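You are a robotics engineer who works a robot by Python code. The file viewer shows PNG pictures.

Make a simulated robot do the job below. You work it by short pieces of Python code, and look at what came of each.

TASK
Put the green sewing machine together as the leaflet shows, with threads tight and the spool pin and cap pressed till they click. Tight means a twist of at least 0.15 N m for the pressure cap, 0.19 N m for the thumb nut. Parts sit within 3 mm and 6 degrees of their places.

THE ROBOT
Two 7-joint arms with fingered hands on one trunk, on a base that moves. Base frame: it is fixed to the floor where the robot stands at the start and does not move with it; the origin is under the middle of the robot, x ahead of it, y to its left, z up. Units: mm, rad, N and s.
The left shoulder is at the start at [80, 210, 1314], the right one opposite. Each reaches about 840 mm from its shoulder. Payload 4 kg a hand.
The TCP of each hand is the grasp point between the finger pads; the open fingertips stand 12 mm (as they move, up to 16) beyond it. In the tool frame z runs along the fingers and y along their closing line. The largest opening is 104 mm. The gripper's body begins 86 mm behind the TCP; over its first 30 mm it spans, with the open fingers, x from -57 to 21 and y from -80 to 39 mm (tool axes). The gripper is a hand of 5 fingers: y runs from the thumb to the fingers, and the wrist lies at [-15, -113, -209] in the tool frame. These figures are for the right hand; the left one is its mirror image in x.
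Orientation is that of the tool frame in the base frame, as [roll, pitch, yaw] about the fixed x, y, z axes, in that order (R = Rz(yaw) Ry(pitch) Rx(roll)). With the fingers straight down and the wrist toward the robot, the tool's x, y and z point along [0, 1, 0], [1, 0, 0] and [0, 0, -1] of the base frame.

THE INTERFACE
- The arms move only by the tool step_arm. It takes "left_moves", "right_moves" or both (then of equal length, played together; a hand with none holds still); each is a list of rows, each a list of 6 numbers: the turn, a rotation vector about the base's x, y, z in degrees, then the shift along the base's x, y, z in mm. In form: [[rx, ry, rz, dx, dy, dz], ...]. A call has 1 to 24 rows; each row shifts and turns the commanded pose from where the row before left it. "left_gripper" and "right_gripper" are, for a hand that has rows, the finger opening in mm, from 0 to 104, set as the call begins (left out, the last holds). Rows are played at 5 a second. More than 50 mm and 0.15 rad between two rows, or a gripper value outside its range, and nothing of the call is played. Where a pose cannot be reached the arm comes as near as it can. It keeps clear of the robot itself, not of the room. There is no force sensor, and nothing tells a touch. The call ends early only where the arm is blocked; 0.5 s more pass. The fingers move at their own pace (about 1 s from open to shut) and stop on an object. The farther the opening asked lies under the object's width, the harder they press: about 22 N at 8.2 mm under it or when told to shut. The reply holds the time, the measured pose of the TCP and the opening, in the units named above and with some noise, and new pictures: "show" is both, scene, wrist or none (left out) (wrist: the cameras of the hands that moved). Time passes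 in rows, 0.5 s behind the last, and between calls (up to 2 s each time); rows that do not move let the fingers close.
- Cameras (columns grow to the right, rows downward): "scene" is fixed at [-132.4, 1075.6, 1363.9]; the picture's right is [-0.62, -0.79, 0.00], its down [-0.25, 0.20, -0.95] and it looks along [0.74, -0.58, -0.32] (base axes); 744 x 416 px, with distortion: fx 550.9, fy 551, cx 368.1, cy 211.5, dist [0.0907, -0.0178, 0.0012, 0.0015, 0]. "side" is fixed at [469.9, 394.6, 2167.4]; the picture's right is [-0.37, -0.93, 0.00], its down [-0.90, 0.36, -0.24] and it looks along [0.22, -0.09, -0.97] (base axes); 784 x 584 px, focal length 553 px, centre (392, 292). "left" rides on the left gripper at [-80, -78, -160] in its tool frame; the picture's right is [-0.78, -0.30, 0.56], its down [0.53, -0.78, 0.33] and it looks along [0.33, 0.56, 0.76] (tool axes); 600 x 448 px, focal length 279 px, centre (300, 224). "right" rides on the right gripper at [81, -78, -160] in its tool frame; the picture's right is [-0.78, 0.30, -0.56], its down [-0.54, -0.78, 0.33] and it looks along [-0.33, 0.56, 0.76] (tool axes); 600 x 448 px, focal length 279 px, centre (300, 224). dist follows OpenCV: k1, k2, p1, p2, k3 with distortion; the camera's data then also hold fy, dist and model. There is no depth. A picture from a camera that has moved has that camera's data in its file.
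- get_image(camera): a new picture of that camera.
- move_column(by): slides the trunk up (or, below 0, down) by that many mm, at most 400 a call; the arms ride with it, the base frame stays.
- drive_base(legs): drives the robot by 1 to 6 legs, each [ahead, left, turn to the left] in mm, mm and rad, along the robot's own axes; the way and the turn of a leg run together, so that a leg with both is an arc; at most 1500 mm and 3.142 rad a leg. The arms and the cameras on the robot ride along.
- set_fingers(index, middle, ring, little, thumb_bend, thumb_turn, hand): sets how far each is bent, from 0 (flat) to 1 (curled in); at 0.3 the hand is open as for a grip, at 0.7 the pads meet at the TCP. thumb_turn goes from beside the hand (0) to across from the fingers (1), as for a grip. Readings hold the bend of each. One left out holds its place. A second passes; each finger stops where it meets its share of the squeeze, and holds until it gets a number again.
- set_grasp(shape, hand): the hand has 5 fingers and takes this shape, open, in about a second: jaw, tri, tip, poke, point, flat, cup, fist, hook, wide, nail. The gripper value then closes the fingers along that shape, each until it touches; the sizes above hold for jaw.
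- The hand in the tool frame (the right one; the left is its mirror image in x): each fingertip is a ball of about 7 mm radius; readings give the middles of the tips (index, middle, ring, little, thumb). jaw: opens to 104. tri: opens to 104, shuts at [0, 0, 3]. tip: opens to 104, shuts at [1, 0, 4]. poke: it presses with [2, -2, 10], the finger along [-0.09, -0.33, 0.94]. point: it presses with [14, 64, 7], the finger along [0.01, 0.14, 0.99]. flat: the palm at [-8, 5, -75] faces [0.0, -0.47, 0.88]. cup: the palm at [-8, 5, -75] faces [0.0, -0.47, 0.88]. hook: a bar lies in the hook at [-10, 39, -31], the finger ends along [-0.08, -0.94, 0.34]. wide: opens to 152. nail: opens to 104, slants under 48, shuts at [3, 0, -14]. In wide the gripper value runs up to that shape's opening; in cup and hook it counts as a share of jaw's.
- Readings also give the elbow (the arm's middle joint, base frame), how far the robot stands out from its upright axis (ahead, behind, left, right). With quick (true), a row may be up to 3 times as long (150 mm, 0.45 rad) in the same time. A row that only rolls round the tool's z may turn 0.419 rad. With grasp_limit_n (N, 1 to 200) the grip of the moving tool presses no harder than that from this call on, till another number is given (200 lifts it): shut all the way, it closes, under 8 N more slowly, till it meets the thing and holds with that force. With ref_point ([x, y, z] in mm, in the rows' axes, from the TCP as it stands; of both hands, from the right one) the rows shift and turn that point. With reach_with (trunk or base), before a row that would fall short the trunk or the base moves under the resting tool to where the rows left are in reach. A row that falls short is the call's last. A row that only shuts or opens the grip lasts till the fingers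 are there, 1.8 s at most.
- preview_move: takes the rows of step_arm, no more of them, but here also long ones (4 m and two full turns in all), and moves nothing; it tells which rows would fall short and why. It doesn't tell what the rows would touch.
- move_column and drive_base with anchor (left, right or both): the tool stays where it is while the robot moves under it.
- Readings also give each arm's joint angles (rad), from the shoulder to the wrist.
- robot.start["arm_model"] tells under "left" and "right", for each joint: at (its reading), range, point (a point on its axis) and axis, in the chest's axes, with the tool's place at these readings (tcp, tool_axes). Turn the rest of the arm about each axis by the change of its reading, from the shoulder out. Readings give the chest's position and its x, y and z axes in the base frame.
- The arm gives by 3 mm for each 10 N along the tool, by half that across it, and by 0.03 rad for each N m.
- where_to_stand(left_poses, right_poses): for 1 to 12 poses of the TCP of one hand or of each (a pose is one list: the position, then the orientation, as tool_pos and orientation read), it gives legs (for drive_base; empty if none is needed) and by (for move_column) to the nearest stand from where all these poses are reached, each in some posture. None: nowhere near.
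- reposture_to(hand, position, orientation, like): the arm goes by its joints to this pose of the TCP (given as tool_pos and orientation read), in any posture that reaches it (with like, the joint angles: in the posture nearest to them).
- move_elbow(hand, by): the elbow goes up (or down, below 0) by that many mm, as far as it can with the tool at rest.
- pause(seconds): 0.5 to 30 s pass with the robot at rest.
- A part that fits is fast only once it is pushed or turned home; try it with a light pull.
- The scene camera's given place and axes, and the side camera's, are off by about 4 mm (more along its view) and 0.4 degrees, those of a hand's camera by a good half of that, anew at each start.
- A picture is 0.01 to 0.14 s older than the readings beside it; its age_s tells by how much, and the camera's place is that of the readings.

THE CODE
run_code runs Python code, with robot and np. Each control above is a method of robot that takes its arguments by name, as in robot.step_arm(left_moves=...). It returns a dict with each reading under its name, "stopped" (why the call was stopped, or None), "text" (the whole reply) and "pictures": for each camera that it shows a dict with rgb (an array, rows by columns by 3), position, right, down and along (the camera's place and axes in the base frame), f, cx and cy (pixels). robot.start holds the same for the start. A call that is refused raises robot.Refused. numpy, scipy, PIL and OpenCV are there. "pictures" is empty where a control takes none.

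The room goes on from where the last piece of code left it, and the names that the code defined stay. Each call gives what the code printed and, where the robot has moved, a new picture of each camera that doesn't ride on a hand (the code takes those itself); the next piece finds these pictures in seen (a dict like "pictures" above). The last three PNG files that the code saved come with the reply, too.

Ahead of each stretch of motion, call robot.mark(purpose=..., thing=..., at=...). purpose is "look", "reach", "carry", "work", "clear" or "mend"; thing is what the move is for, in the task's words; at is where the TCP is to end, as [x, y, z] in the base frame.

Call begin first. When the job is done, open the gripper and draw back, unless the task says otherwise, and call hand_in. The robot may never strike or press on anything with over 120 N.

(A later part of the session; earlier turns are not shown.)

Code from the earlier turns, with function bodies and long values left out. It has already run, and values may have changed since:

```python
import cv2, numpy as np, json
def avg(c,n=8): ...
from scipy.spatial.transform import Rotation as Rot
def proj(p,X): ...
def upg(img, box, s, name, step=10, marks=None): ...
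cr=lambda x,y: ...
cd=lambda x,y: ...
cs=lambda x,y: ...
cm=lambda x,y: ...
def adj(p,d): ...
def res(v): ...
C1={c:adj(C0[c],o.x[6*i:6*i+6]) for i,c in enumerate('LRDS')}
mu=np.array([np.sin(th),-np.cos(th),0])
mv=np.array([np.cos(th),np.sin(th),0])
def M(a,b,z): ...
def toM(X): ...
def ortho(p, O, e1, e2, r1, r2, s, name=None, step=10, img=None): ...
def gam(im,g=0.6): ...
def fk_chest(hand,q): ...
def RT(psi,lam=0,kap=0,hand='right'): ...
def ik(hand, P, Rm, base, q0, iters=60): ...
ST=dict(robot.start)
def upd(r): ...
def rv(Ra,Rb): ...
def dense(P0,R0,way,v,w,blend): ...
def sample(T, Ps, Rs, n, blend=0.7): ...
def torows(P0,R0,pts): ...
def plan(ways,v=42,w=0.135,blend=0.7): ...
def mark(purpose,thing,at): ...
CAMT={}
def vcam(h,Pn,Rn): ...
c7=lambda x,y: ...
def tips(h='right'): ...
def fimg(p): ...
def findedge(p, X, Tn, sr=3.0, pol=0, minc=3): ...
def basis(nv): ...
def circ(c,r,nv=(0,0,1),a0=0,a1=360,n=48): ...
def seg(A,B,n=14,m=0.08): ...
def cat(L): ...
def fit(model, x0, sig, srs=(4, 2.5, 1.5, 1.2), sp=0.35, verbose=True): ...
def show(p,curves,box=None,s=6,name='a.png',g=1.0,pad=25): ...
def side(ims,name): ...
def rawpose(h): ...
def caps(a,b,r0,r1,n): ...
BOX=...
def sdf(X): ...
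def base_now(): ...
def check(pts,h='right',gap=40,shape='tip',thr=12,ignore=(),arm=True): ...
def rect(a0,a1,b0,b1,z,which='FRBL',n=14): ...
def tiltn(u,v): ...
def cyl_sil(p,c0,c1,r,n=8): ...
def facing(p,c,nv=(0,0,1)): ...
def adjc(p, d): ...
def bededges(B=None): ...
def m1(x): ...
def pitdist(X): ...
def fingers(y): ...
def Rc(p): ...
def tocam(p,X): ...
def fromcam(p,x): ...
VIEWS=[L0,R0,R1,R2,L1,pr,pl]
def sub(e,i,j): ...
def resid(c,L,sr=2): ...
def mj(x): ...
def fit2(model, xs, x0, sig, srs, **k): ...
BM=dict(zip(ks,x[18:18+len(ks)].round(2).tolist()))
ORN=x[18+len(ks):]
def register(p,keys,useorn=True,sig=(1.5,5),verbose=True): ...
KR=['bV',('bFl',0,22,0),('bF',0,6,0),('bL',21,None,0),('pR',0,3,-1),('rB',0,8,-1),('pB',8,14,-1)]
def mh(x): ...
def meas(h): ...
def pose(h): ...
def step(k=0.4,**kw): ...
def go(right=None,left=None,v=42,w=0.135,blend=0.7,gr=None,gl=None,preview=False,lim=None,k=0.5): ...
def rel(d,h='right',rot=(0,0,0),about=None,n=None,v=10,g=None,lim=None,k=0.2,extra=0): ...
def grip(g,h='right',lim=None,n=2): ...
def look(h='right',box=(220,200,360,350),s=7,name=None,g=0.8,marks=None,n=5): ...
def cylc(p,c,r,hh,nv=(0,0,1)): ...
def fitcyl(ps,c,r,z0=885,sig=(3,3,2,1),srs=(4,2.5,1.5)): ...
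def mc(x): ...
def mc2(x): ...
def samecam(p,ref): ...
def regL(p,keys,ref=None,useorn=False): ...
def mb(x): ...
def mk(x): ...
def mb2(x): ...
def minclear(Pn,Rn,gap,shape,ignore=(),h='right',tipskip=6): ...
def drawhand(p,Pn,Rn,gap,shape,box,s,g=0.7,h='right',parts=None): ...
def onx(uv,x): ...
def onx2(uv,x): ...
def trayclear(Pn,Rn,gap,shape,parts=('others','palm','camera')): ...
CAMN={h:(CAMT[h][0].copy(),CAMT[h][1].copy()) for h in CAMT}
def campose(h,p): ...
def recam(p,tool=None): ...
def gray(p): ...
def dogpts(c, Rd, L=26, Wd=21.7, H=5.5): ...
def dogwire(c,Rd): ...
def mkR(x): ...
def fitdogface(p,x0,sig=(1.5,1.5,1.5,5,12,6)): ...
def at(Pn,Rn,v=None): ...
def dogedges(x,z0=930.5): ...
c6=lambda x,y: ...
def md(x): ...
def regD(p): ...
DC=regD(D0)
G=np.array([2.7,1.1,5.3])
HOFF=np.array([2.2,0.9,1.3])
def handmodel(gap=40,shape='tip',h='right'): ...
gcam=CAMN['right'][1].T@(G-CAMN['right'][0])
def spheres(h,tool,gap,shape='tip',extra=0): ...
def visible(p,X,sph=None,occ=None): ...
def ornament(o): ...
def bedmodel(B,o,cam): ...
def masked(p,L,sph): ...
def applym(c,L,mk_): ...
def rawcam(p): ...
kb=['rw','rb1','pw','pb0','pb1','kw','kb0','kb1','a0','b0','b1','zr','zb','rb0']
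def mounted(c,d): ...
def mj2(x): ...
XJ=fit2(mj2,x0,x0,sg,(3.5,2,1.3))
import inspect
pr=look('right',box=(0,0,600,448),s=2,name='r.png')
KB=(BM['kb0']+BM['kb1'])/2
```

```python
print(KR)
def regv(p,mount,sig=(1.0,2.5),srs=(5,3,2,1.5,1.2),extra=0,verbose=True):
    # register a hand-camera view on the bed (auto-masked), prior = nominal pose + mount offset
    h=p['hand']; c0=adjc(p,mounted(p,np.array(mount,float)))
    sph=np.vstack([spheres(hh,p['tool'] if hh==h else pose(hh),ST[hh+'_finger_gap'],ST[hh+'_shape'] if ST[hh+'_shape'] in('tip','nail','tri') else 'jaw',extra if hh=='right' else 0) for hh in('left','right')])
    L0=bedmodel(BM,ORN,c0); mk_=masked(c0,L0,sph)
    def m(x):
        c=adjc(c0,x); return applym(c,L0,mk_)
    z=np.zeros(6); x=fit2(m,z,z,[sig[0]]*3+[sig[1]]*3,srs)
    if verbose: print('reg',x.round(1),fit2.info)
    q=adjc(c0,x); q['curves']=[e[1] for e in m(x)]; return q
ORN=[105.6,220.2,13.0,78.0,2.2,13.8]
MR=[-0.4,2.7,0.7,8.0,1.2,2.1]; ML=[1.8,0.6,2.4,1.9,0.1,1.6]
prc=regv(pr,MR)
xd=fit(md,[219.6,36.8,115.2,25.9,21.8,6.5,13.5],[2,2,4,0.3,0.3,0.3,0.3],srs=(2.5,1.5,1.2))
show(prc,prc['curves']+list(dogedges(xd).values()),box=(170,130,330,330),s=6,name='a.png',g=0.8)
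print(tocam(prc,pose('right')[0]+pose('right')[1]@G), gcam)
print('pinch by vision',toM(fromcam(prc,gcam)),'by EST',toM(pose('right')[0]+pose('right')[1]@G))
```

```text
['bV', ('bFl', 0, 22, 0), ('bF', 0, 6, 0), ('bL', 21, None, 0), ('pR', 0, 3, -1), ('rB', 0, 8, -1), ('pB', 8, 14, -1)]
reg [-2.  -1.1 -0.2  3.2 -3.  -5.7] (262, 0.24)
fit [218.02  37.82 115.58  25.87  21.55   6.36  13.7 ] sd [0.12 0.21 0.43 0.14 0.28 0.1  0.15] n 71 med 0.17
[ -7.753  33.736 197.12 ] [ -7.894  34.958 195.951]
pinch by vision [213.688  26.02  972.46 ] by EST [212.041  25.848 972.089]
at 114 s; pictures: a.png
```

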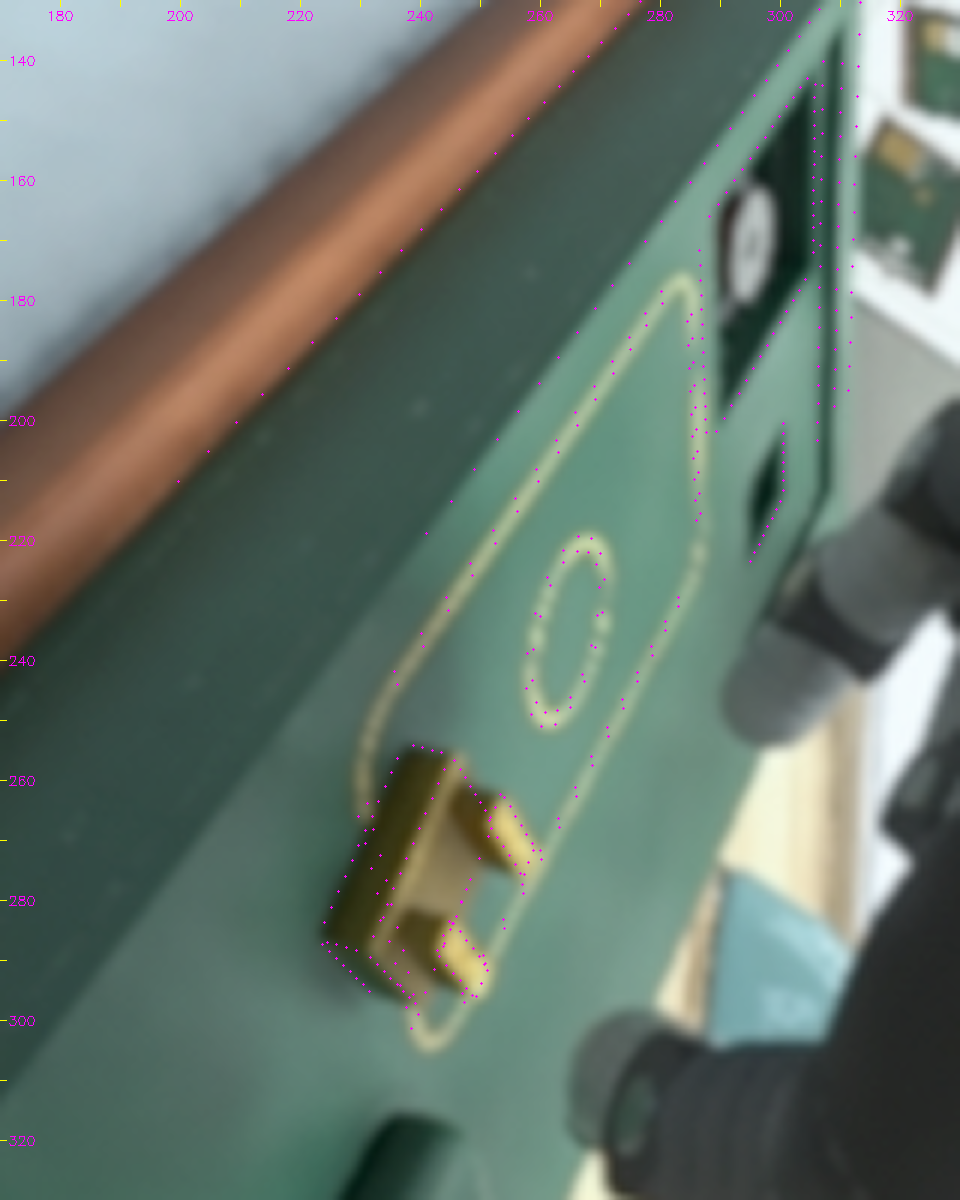

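```python
hd=xd[2]; Rg=RT(hd+9,66); fr=np.array([np.cos(np.radians(hd+90)),np.sin(np.radians(hd+90)),0])
off=(pose('right')[0]+pose('right')[1]@G)-fromcam(prc,gcam); print(off.round(1),fr)
PDg=M(xd[0],xd[1],939)+4*fr
way=[at(PDg+off+[0,0,11]+5*fr,Rg,15)]
check(plan({'right':way})['right'],'right',36,'tip',8)
mark('reach','feed dog',at(PDg,Rg)[0])
r=go(right=way,gr=36)
p=look('right'); prc=regv(p,MR)
show(prc,prc['curves']+list(dogedges(xd).values()),box=(200,150,360,350),s=6,name='a.png',g=0.8)
print('pinch by vision',toM(fromcam(prc,gcam)),'by EST',toM(pose('right')[0]+pose('right')[1]@G),'target',toM(PDg))
```

```text
[-0.4  1.6 -0.4] [-0.902 -0.432  0.   ]
clear 5 ikerr 0.0 {} [ 0.64  1.07 -2.1   1.54  0.36  0.18 -0.69]
right n 5 at [640.5 326.8 954.4] err [ 0.7 -0.6  0.2] [ 0.11  0.06 -0.07] gap 33.1 q [ 0.64  1.08 -2.09  1.54  0.36  0.18 -0.68] elb [ 460. -129. 1181.]
reg [-1.1  0.1 -1.6  2.9  3.1 -2.1] (210, 0.28)
pinch by vision [219.351  30.179 948.422] by EST [219.597  29.416 949.714] target [219.307  34.031 939.   ]
at 116 s; pictures: scene, side, a.png
```

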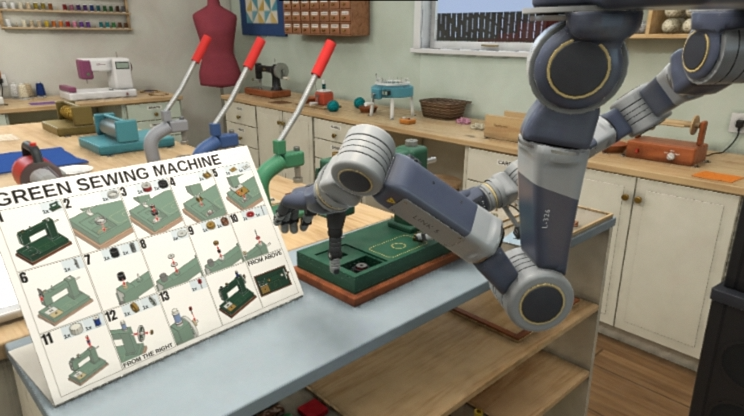

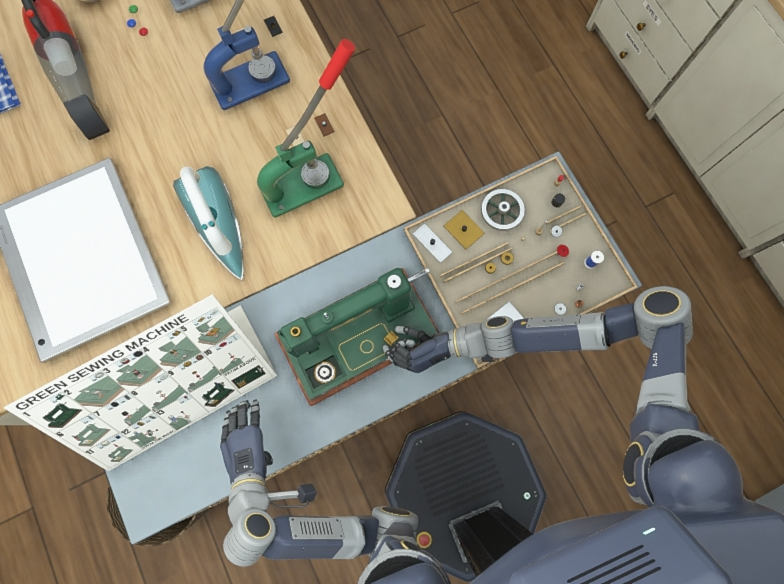

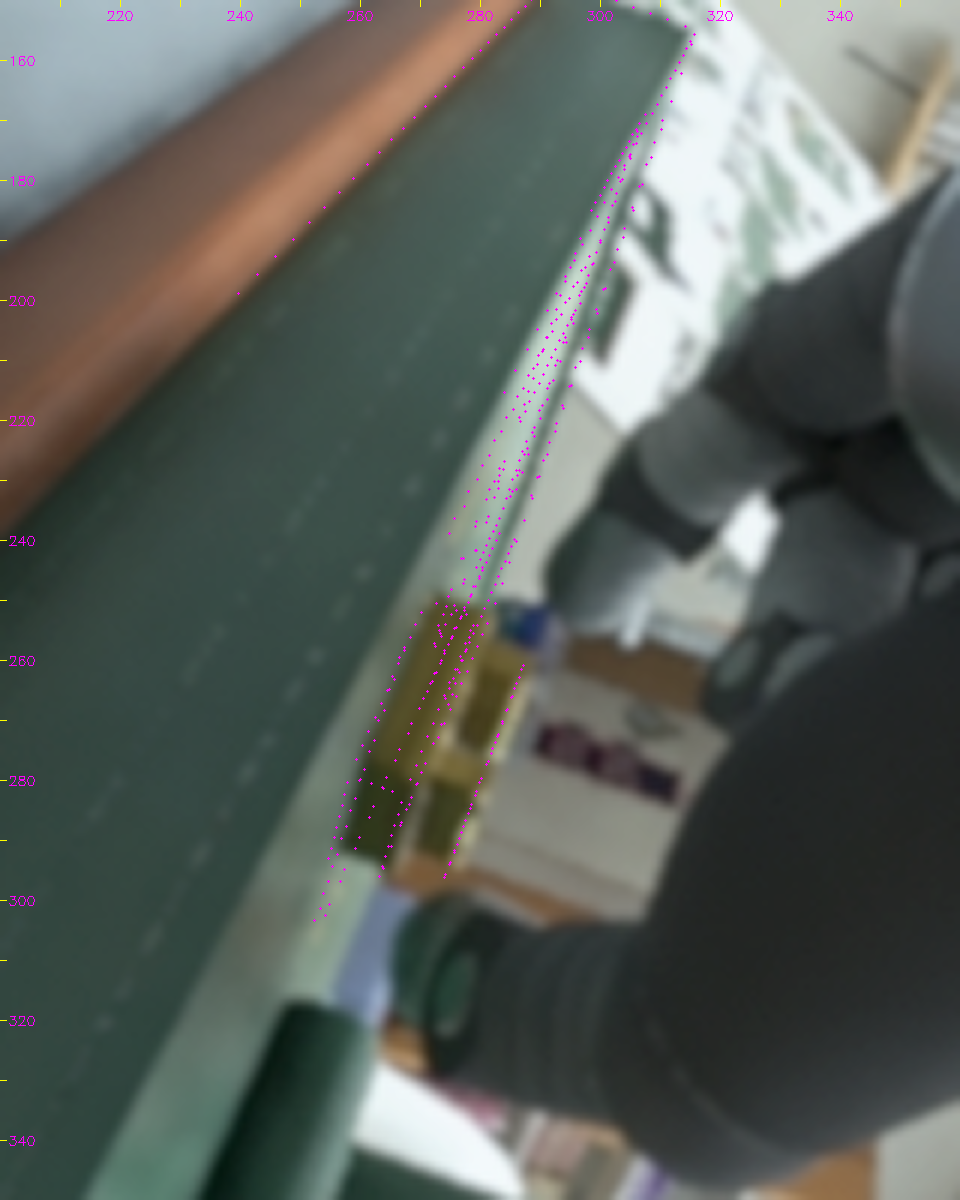

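```python
def md2(x,c=None):
    E=dogedges([x[0],x[1],x[2],25.9,21.7,6.4,13.6],x[3]); return [(c or p,E[k]) for k in ('fb','ft','vl','vr','rt','rb','r10','r12','r-10','r-12')]
Pp=toM(pose('right')[0]+pose('right')[1]@G)
x2=fit(md2,[218,38,115.6,932],[2,2,1.5,2],srs=(3,2,1.5))
E=dogedges([x2[0],x2[1],x2[2],25.9,21.7,6.4,13.6],x2[3])
Pn,Rn=pose('right'); T=tips('right'); print(T, Pp)
a=show(p,list(E.values()),box=(240,220,320,330),s=9,name=None,g=0.7); b=upg(gam(p['rgb'],0.7),(240,220,320,330),9,None,marks=proj(p,np.array([Pn+Rn@(T[0]+HOFF),Pn+Rn@(T[4]+HOFF),Pn+Rn@G])))
side([a,b],'a.png')
```

```text
fit [212.52  39.73 114.07 932.1 ] sd [0.86 0.62 0.72 0.06] n 72 med 0.31
[[  0.2  24.8   4. ]
 [ -9.   -3.1 -47.4]
 [-25.5  -7.7 -54.4]
 [-35.5  -8.8 -61.6]
 [  0.5 -25.7   3.4]] [219.597  29.416 949.714]
at 116 s; pictures: a.png
```

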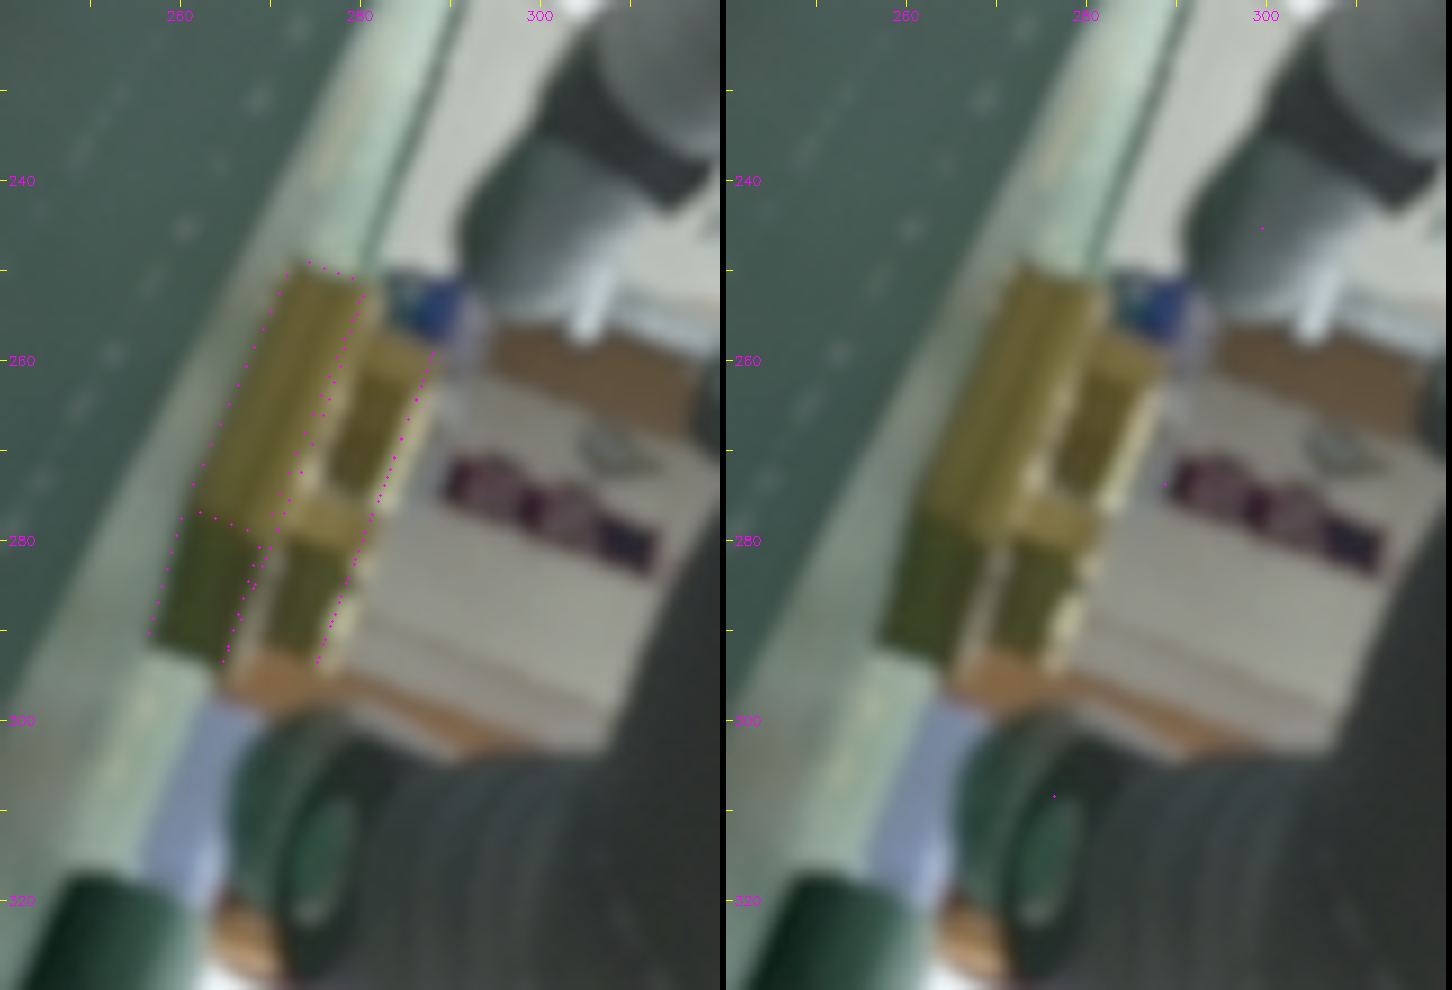

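```python
def md3(x):
    c1=adjc(pr,np.r_[x[4:7],0,0,0]); E=dogedges([x[0],x[1],x[2],25.9,21.7,6.4,13.6],x[3])
    return md2(x)+[(c1,E[k]) for k in ('fb','ft','vl','vr','rt','rb','bt','r10','r12','r-10','r-12')]
x3=fit(md3,[216,38,115.6,932,0,0,0],[3,3,1.5,2,0.7,0.7,0.7],srs=(3,2,1.5))
D=M(x3[0],x3[1],x3[3]); Pq=Pn+Rn@G; lg=np.array([np.cos(np.radians(hd)),np.sin(np.radians(hd)),0])
print('dog-pinch: long',(D-Pq)@lg,'front',(D-Pq)@fr,'z',(D-Pq)[2])
print(type(DC), C1.keys() if isinstance(C1,dict) else C1)
ps=avg('side',8); pc=samecam(ps,C1['side']) if 'side' in C1 else None
ortho(pc,M(0,0,937),mu,mv,(180,260),(0,80),10,'b.png')
```

```text
fit [214.43  38.17 115.14 932.19  -0.14   1.8    2.22] sd [0.57 0.45 0.38 0.05 0.4  0.51 0.25] n 145 med 0.26
dog-pinch: long 2.062952112894145 front -9.948463080657058 z -17.51917349291216
<class 'dict'> dict_keys(['L', 'R', 'D', 'S'])
Traceback (most recent call last):
  File "code86", line 10, in <module>
    ortho(pc,M(0,0,937),mu,mv,(180,260),(0,80),10,'b.png')
    ~~~~~^^^^^^^^^^^^^^^^^^^^^^^^^^^^^^^^^^^^^^^^^^^^^^^^^
  File "code5", line 12, in ortho
    uv=proj(p,X).reshape(A.shape+(2,)).astype(np.float32)-0.5
       ~~~~^^^^^
  File "code3", line 5, in proj
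    X=np.atleast_2d(np.asarray(X,float))-p['position']
                                         ~^^^^^^^^^^^^
TypeError: 'NoneType' object is not subscriptable
at 116 s; pictures: none, as the robot has not moved
```

```python
print(np.round(DC['position'],1),np.round(C1['D']['position'],1),np.round(C1['S']['position'],1))
pc=samecam(ps,DC)
ortho(pc,M(0,0,940),mu,mv,(180,260),(0,80),10,'b.png');
```

```text
[ 471.7  392.8 2163.8] [ 470.9  392.7 2163.8] [-133.7 1078.5 1361.3]
at 116 s; pictures: b.png
```

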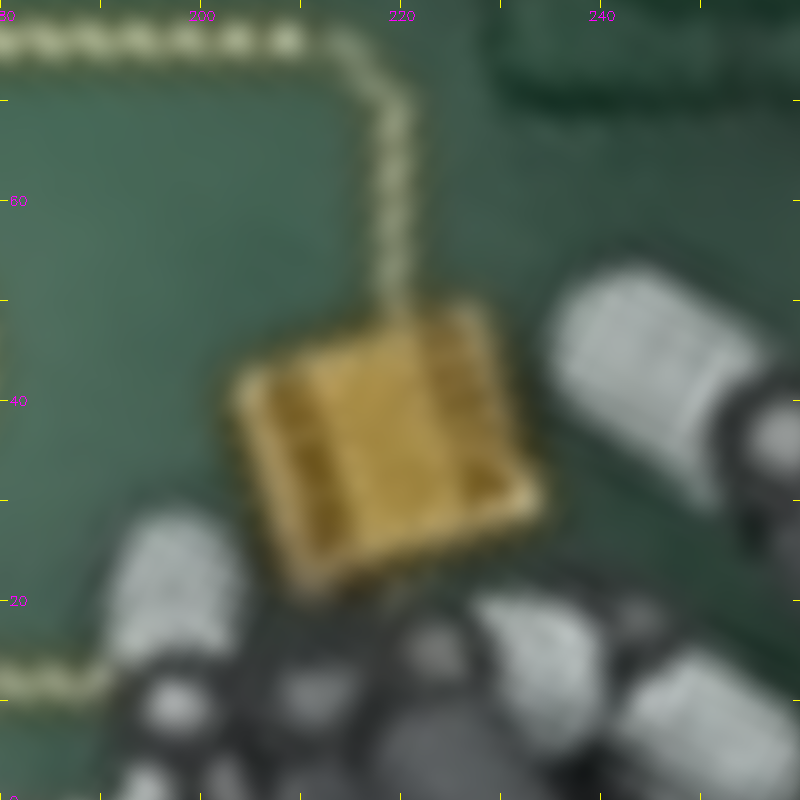

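```python
r=rel(-2.0*fr+[0,0,-9.0],n=2)
mark('reach','feed dog',pose('right')[0])
r=grip(14,lim=6,n=3)
p=look('right'); Pn,Rn=pose('right'); T=tips('right')
b=upg(gam(p['rgb'],0.7),(240,220,330,330),8,None,marks=proj(p,np.array([Pn+Rn@(T[0]+HOFF),Pn+Rn@(T[4]+HOFF),Pn+Rn@G])))
pc=samecam(avg('side',8),DC); a=ortho(pc,M(0,0,940),mu,mv,(180,260),(0,80),9)
side([b,a],'a.png')
```

```text
est [641.9 328.  945.3] dev [-0.2  0.7 -0.1] [ 0.03  0.   -0.02] gap 33.1
gap 20.1 tips [0.2, 16.9, 3.4] [-0.1, -18.8, 2.9] dev [-0.5  0.3 -0.1]
at 118 s; pictures: scene, side, a.png
```

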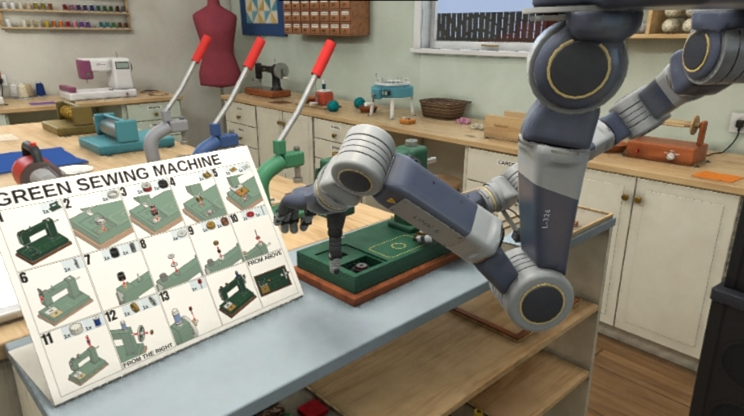

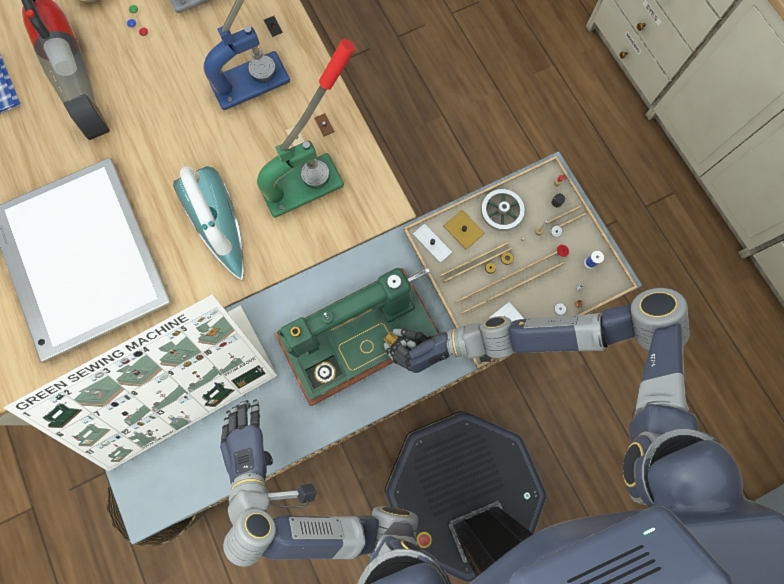

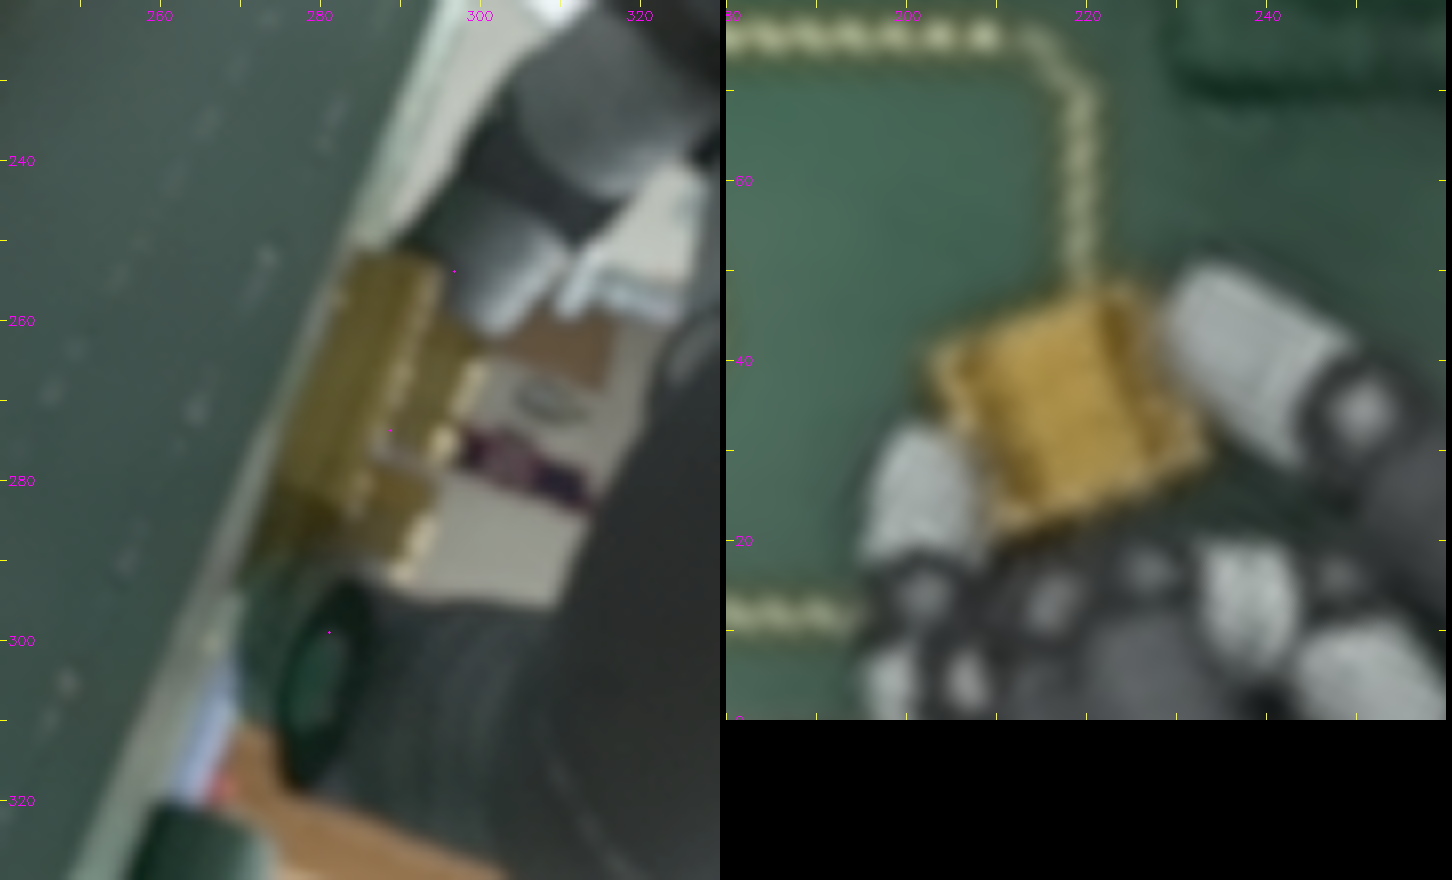

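```python
Pn,Rn=pose('right'); D0=M(217.5,35.5,930.5); dT=Rn.T@(D0-Pn); print(dT)
def atD(a,b,z,R,v=None):
    t=(M(a,b,z)-R@dT,R); return t if v is None else t+(v,)
psi0=hd+9; Rp=RT(96.75+7.4,66)
way=[atD(160,60,931.5,RT(112,66),25),atD(100,77,931.5,Rp,22),atD(62,77.5,931,Rp,15),atD(53,78,928,Rp,6)]
pts=go(right=way,preview=True)['right']
BOX['bed']=(-1,318,0,171,896,930.5)
check(pts,'right',20,'tip',8)
for b_,z_ in ((78,928),(90,928),(101.4,928),(101.4,927)):
    w_=atD(53,b_,z_,Rp); print(b_,z_,toM(w_[0]+w_[1]@G).round(1)); check([w_],'right',20,'tip',8); check([w_],'right',32,'tip',8)
```

```text
[10.248  0.279 13.415]
11 every row is in reach
right 
clear 11 ikerr 0.0 {'index/bed': (np.float64(0.2), 10), 'thumb/bed': (np.float64(-0.1), 10)} [-0.29  0.51 -0.94  1.16 -0.23 -0.32 -0.63]
78 928 [ 52.7  73.6 938.2]
clear 1 ikerr 0.0 {'index/bed': (np.float64(0.2), 0), 'thumb/bed': (np.float64(-0.1), 0)} [-0.29  0.51 -0.93  1.16 -0.23 -0.32 -0.64]
clear 1 ikerr 0.0 {'index/bed': (np.float64(0.2), 0), 'thumb/bed': (np.float64(-0.1), 0)} [-0.29  0.51 -0.93  1.16 -0.23 -0.32 -0.64]
90 928 [ 52.7  85.6 938.2]
clear 1 ikerr 0.0 {'index/bed': (np.float64(0.2), 0), 'thumb/bed': (np.float64(-0.1), 0)} [-0.3   0.54 -0.93  1.12 -0.19 -0.29 -0.65]
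clear 1 ikerr 0.0 {'index/bed': (np.float64(0.2), 0), 'thumb/bed': (np.float64(-0.1), 0)} [-0.3   0.54 -0.93  1.12 -0.19 -0.29 -0.65]
101.4 928 [ 52.7  97.  938.2]
clear 1 ikerr 0.0 {'index/bed': (np.float64(0.2), 0), 'thumb/bed': (np.float64(-0.1), 0), 'others/head': (np.float64(5.4), 0), 'others/rails': (np.float64(5.8), 0)} [-0.3   0.57 -0.93  1.08 -0.15 -0.27 -0.67]
clear 1 ikerr 0.0 {'index/bed': (np.float64(0.2), 0), 'thumb/bed': (np.float64(-0.1), 0), 'others/head': (np.float64(5.4), 0), 'others/rails': (np.float64(5.8), 0)} [-0.3   0.57 -0.93  1.08 -0.15 -0.27 -0.67]
101.4 927 [ 52.7  97.  937.2]
clear 1 ikerr 0.0 {'index/bed': (np.float64(-0.8), 0), 'thumb/bed': (np.float64(-1.1), 0), 'others/head': (np.float64(6.4), 0), 'others/rails': (np.float64(6.7), 0)} [-0.31  0.57 -0.92  1.08 -0.16 -0.27 -0.67]
clear 1 ikerr 0.0 {'index/bed': (np.float64(-0.8), 0), 'thumb/bed': (np.float64(-1.1), 0), 'others/head': (np.float64(6.4), 0), 'others/rails': (np.float64(6.7), 0)} [-0.31  0.57 -0.92  1.08 -0.16 -0.27 -0.67]
at 118 s; pictures: scene, side
```

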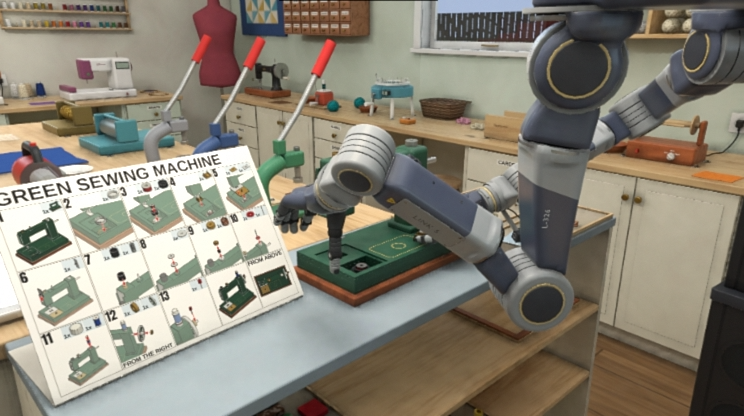

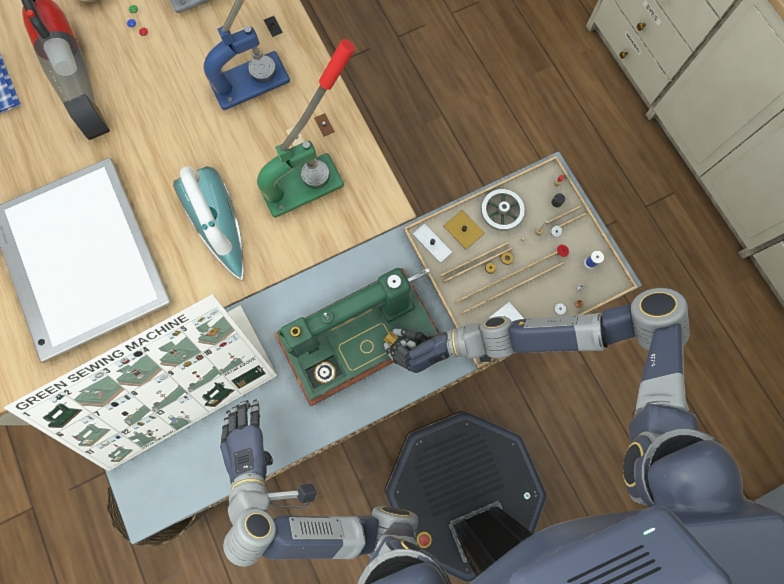

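```python
mark('carry','feed dog',atD(53,101.4,927,Rp)[0])
r=go(right=way)
pl=look('left'); p=look('right'); print(tips('right')[[0,4]])
a=upg(gam(pl['rgb'],0.7),(390,110,500,220),7,None); b=upg(gam(p['rgb'],0.7),(230,210,340,330),6,None)
side([a,b],'a.png')
```

```text
right n 11 at [663.8 499.9 944. ] err [0.3 0.9 1.2] [0.02 0.25 0.09] gap 17.8 q [-0.27  0.53 -0.98  1.17 -0.22 -0.33 -0.6 ] elb [ 397.   64. 1050.]
[[ -0.1  14.1   3.6]
 [ -0.1 -15.6   3.2]]
at 121 s; pictures: scene, side, a.png
```

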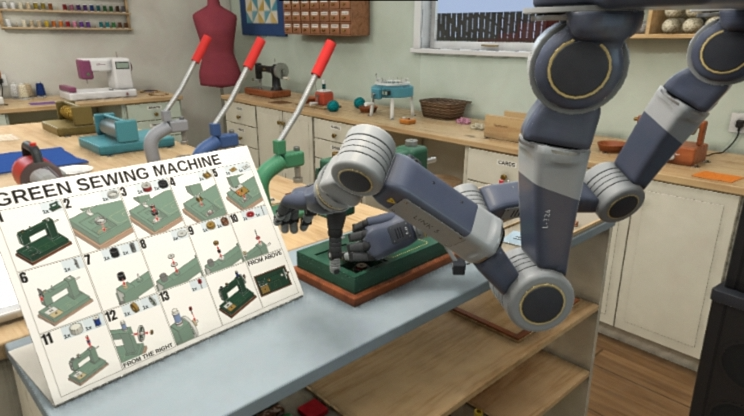

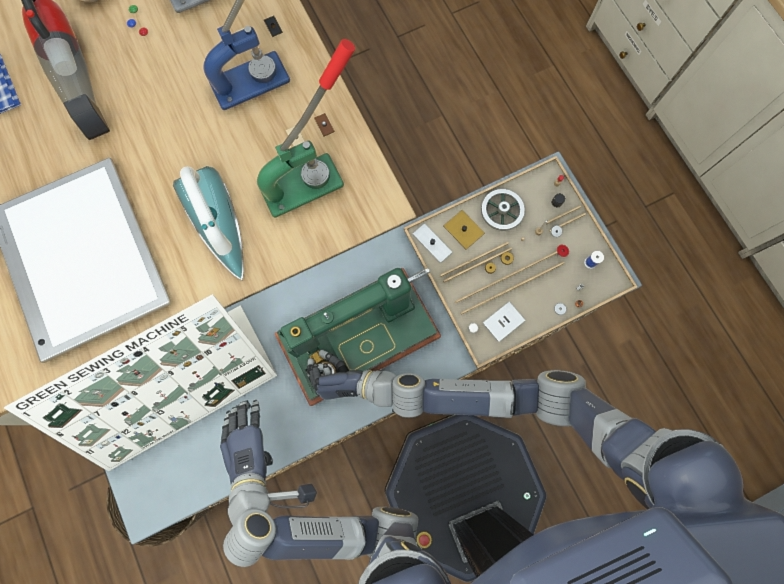

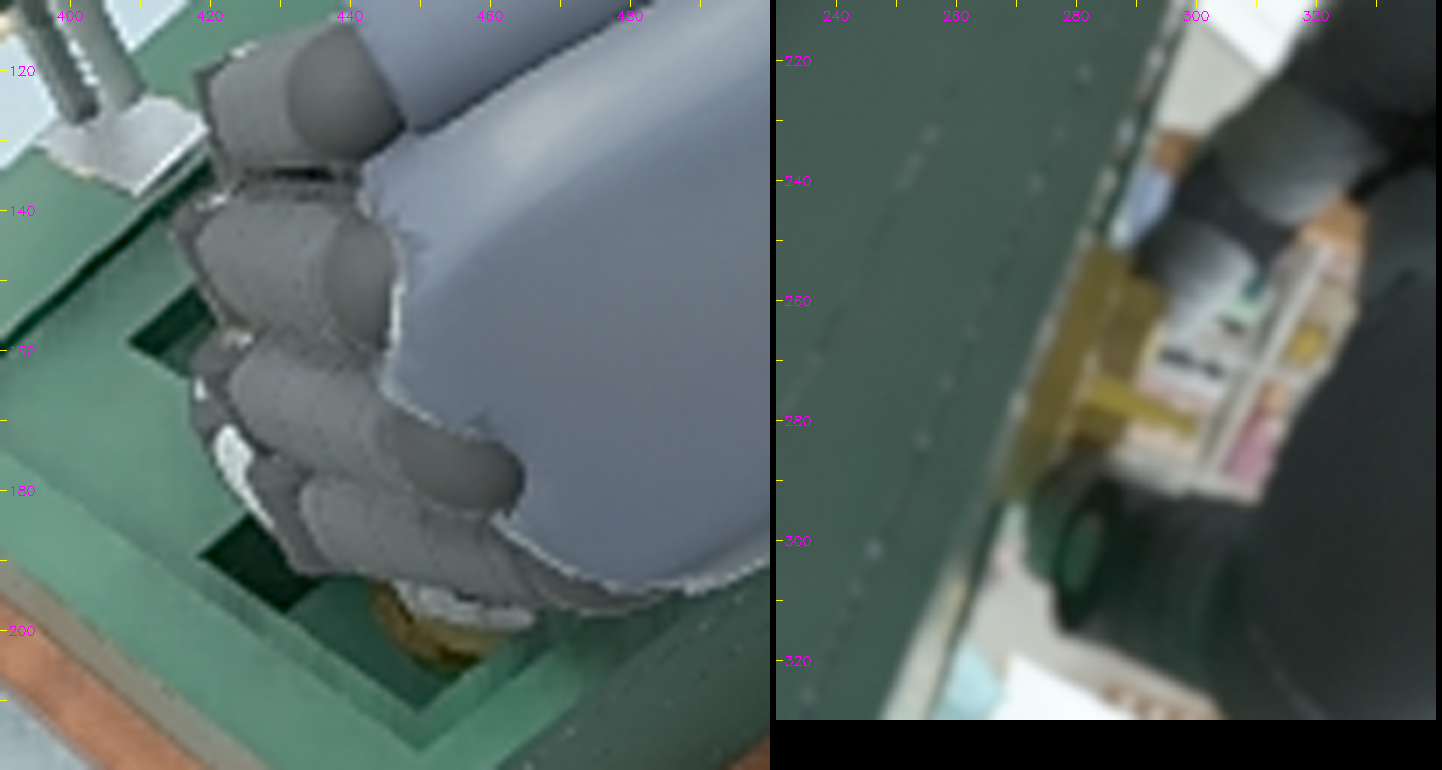

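```python
pc=samecam(avg('side',12),DC); a=ortho(pc,M(0,0,935),mu,mv,(10,100),(40,130),8)
Pn,Rn=pose('right'); T=tips('right')
b=upg(gam(p['rgb'],0.6),(255,235,315,310),10,None,marks=proj(p,np.array([Pn+Rn@(T[0]+HOFF),Pn+Rn@(T[4]+HOFF),Pn+Rn@G])))
side([a,b],'a.png'); print(toM(Pn+Rn@G))
```

```text
[ 52.295  73.762 938.767]
at 121 s; pictures: a.png
```

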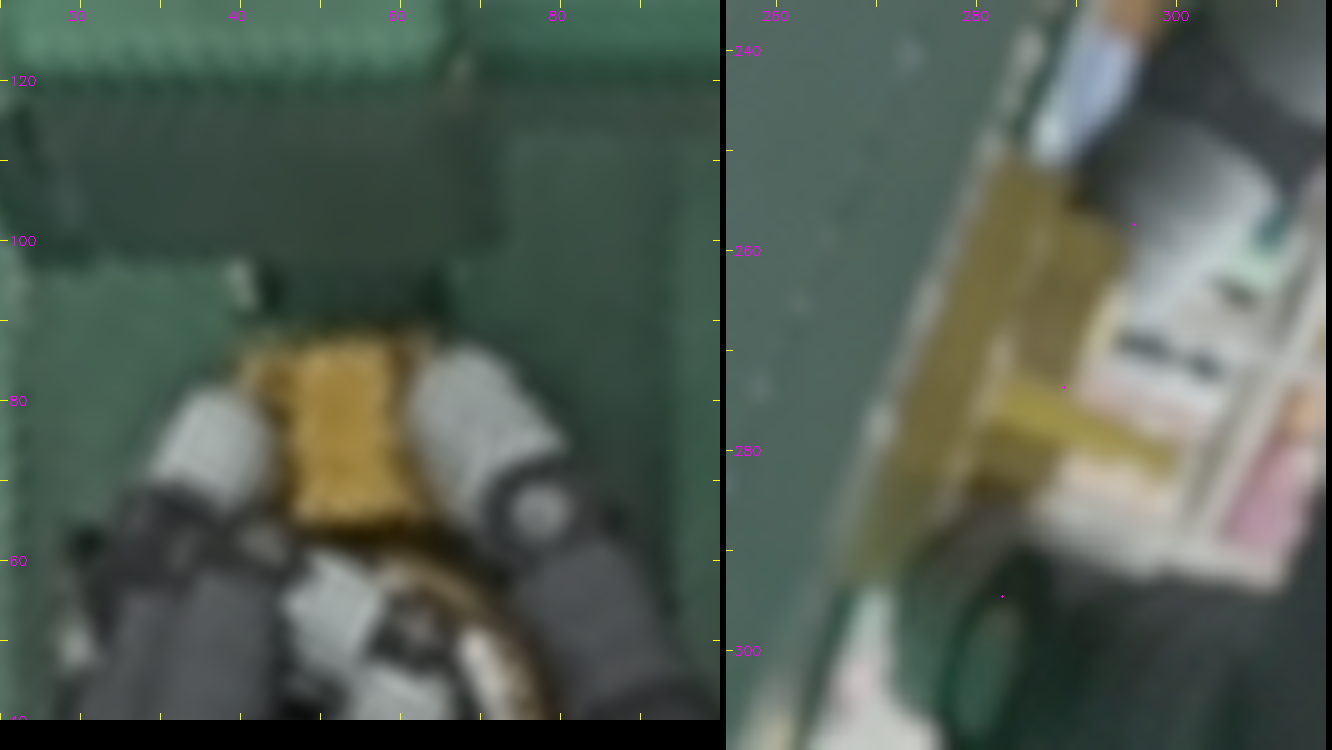

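```python
prc=regv(p,MR)
print('cam',toM(prc['position']).round(1),'pinch by vision',toM(fromcam(prc,gcam)).round(1))
show(prc,prc['curves']+list(dogedges([53,76.5,100.5,25.9,21.7,6.4,13.6],926.4).values()),box=(150,100,400,400),s=4,name='a.png',g=0.6);
```

```text
reg [-0.4  0.3  0.4  5.2 12.6  2.8] (132, 0.25)
cam [155.9 -95.2 936.2] pinch by vision [ 51.7  74.6 938. ]
at 121 s; pictures: a.png
```

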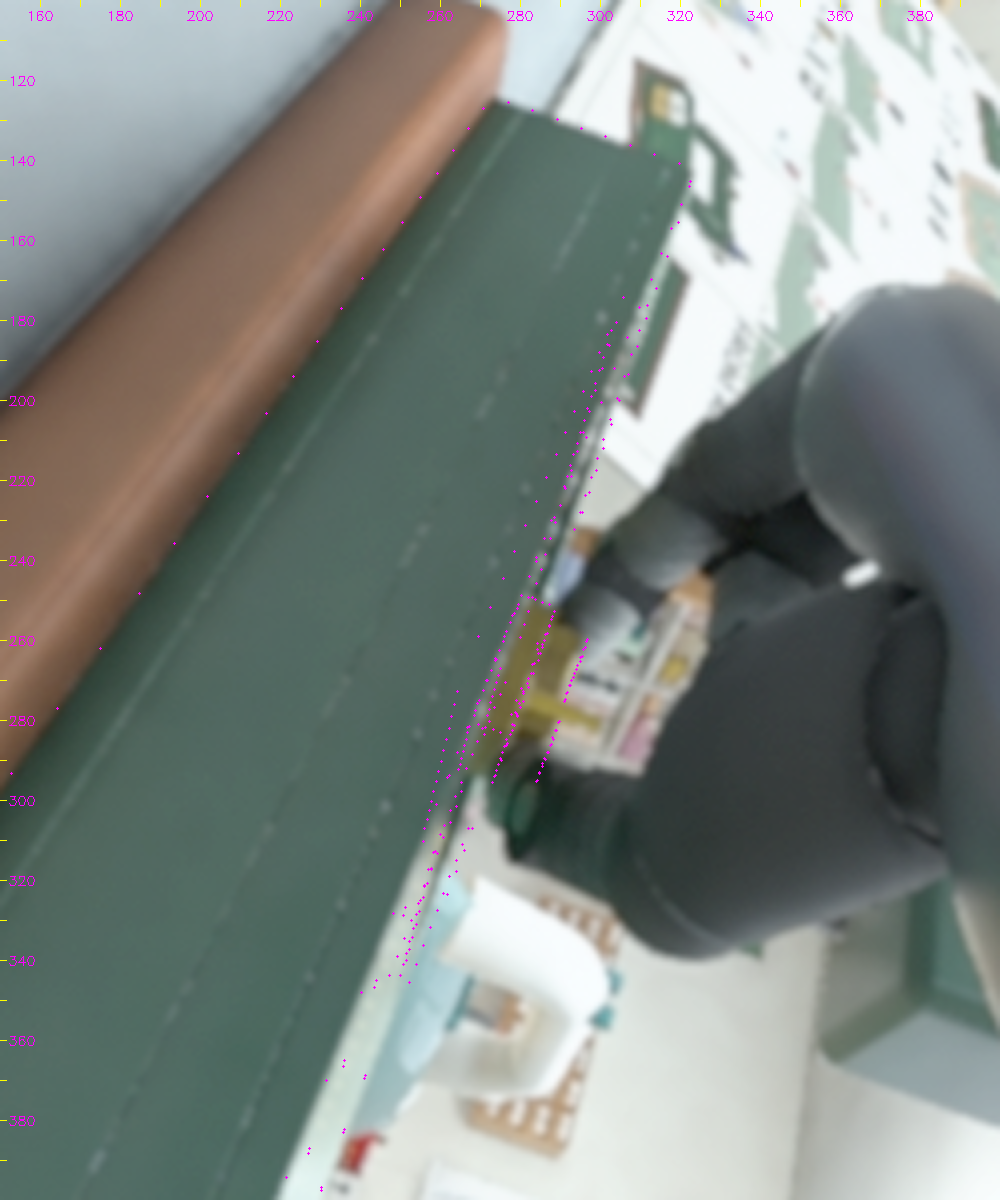

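```python
def mo(x):
    a,b,hd_=x[:3]; Rd=Rot.from_euler('z',hd_,degrees=True).as_matrix(); c=M(a,b,926.6); P_=lambda u,v,w: c+Rd@[u,v,w]
    L=[(pc,seg(P_(-10,-10.85,6.4),P_(11,-10.85,6.4),10)),(pc,seg(P_(-7,10.85,6.4),P_(6,10.85,6.4),8)),(pc,seg(P_(x[3],-8,10),P_(x[3],8,10),10)),(pc,seg(P_(-x[3],-8,10),P_(-x[3],8,10),10))]
    return L
xo=fit(mo,[53,76.5,100,6.2],[2,2,4,0.7],srs=(1.5,1.0,0.8))
E=dogedges([xo[0],xo[1],xo[2],25.9,21.7,6.4,13.6],926.6); B=bededges(BM)
u=proj(pc,M(53,77,930))[0]; box=(int(u[0])-22,int(u[1])-22,int(u[0])+22,int(u[1])+22)
a=show(pc,[e[1] for e in mo(xo)]+[B[k] for k in ('rL','rR','kL','kR','kF','pB','pR')],box=box,s=16,name=None); b=upg(pc['rgb'],box,16,None); side([a,b],'a.png')
def mr(x):
    E=dogedges([x[0],x[1],x[2],25.9,21.7,6.4,13.6],x[3]); Rd=Rot.from_euler('z',x[2],degrees=True).as_matrix(); c=M(x[0],x[1],x[3]); P_=lambda u,v,w: c+Rd@[u,v,w]
    return [(p,seg(P_(12.95,10.85,4),P_(12.95,10.85,6.4),3)),(p,seg(P_(-12.95,-10.85,4),P_(-12.95,-10.85,6.4),3)),(p,E['ft']),(p,seg(P_(10.4,9,7),P_(10.4,9,12),3)),(p,seg(P_(6.2,9,13.6),P_(6.2,-9,13.6),5))]
xr=fit(mr,[53,77,100,927],[0.01,3,0.01,2],srs=(2,1.5,1.2))
show(p,[e[1] for e in mr(xr)]+list(dogedges([*xr[:3],25.9,21.7,6.4,13.6],xr[3]).values()),box=(255,235,315,310),s=12,name='b.png',g=0.6);
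```

```text
fit [52.93 76.63 99.85  5.6 ] sd [0.18 0.21 1.67 0.17] n 38 med 0.08
fit [ 53.    76.07 100.   926.41] sd [0.01 0.18 0.01 0.09] n 23 med 0.3
at 121 s; pictures: a.png, b.png
```

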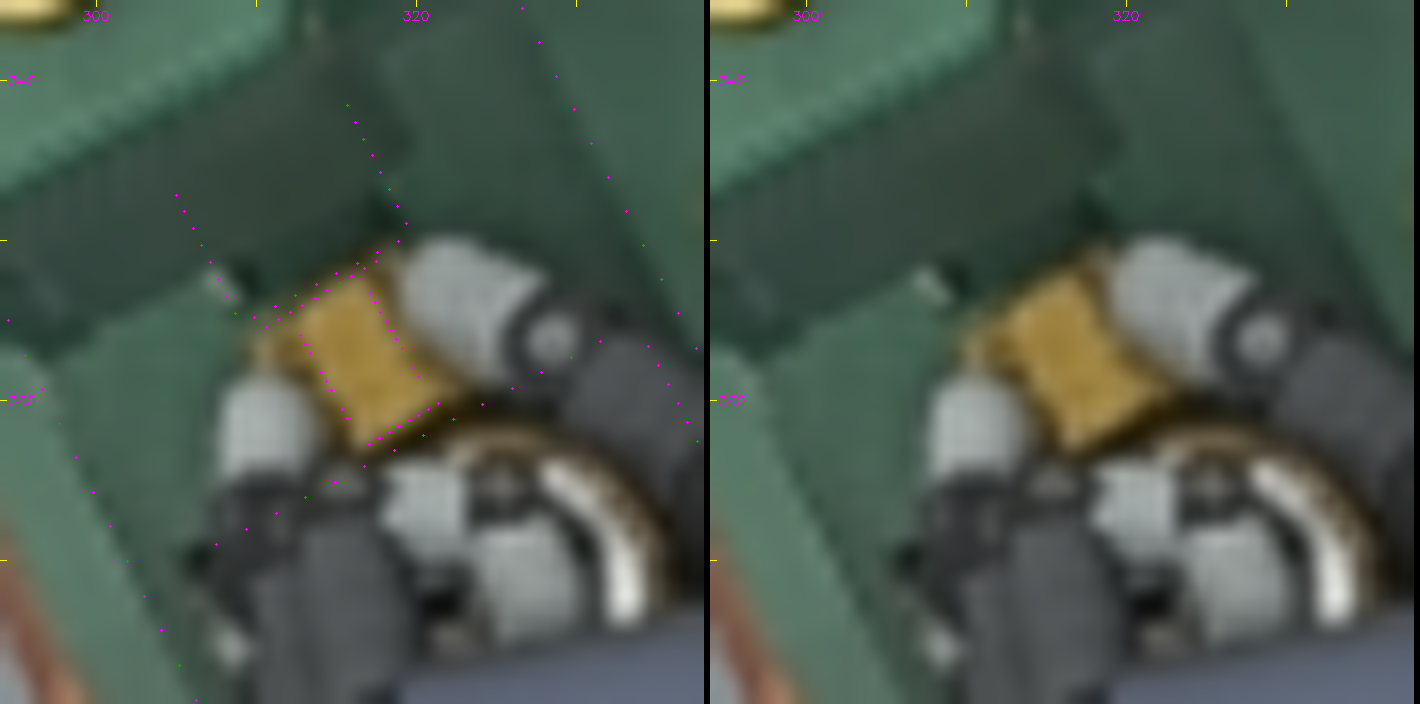

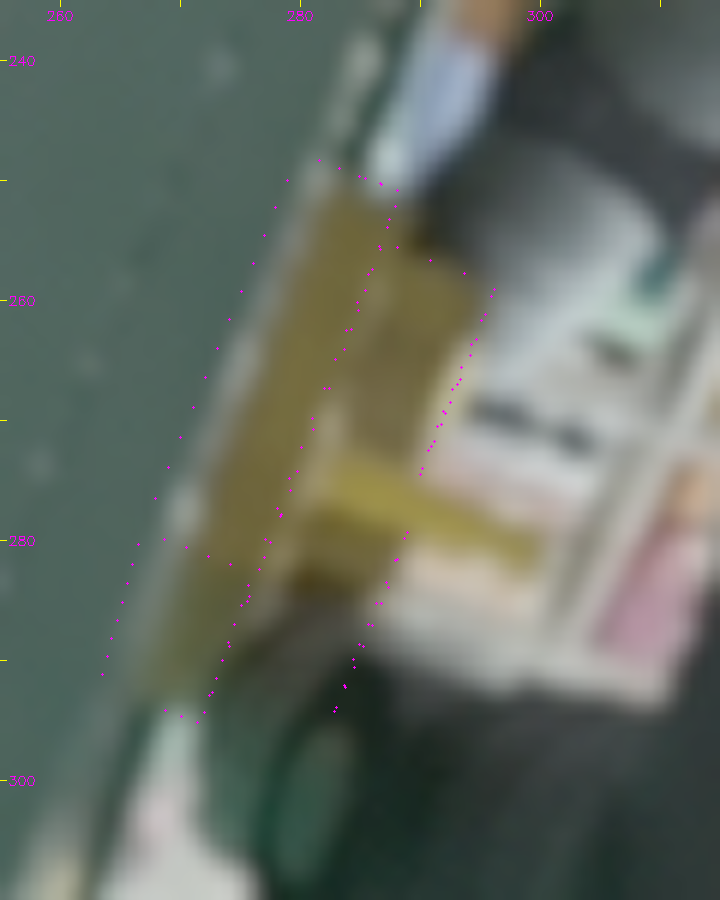

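```python
p0=samecam(ps,DC); B=bededges(BM)
def mq(x):
    c=adjc(p0,np.r_[-(x[0]*mu+x[1]*mv),0,0,0])
    return [(c,sub(B['rL'],8,None)),(c,B['rlL']),(c,sub(B['rR'],0,14)),(c,B['rF']),(c,B['pB']),(c,B['pF']),(c,B['pL']),(c,B['pR']),(c,B['kF'])]
for i,k in enumerate(['rL','rlL','rR','rF','pB','pF','pL','pR','kF']):
    if k=='rlL': continue
    print(k,end=' '); fit(lambda x:[mq(x)[i]],[0,0],[3,3],srs=(1.2,0.8))
u=proj(p0,M(53,65,930))[0]; box=(int(u[0])-36,int(u[1])-36,int(u[0])+36,int(u[1])+36)
a=show(p0,[B[k] for k in ('rL','rR','rF','kL','kR','kF','pB','pR','pL','pF','bL','bF')],box=box,s=10,name=None,g=0.7); b=ortho(p0,M(0,0,926.4),mu,mv,(0,106),(0,106),7,img=gam(p0['rgb'],0.7)); side([a,b],'a.png')
```

```text
rL fit [-0.9 -0. ] sd [0.24 3.  ] n 12 med 0.09
rR fit [ 0.15 -0.  ] sd [0.25 3.  ] n 14 med 0.09
rF fit [-0.    0.08] sd [3.   0.18] n 20 med 0.09
pB fit [0.  1.4] sd [3.   0.22] n 14 med 0.07
pF fit [0.   0.59] sd [3.   0.26] n 12 med 0.11
pL fit [-0.93 -0.  ] sd [0.23 3.  ] n 14 med 0.11
pR fit [-0.2 -0. ] sd [0.21 3.  ] n 14 med 0.06
kF fit [0.   0.84] sd [3.   0.28] n 8 med 0.02
at 121 s; pictures: a.png
```

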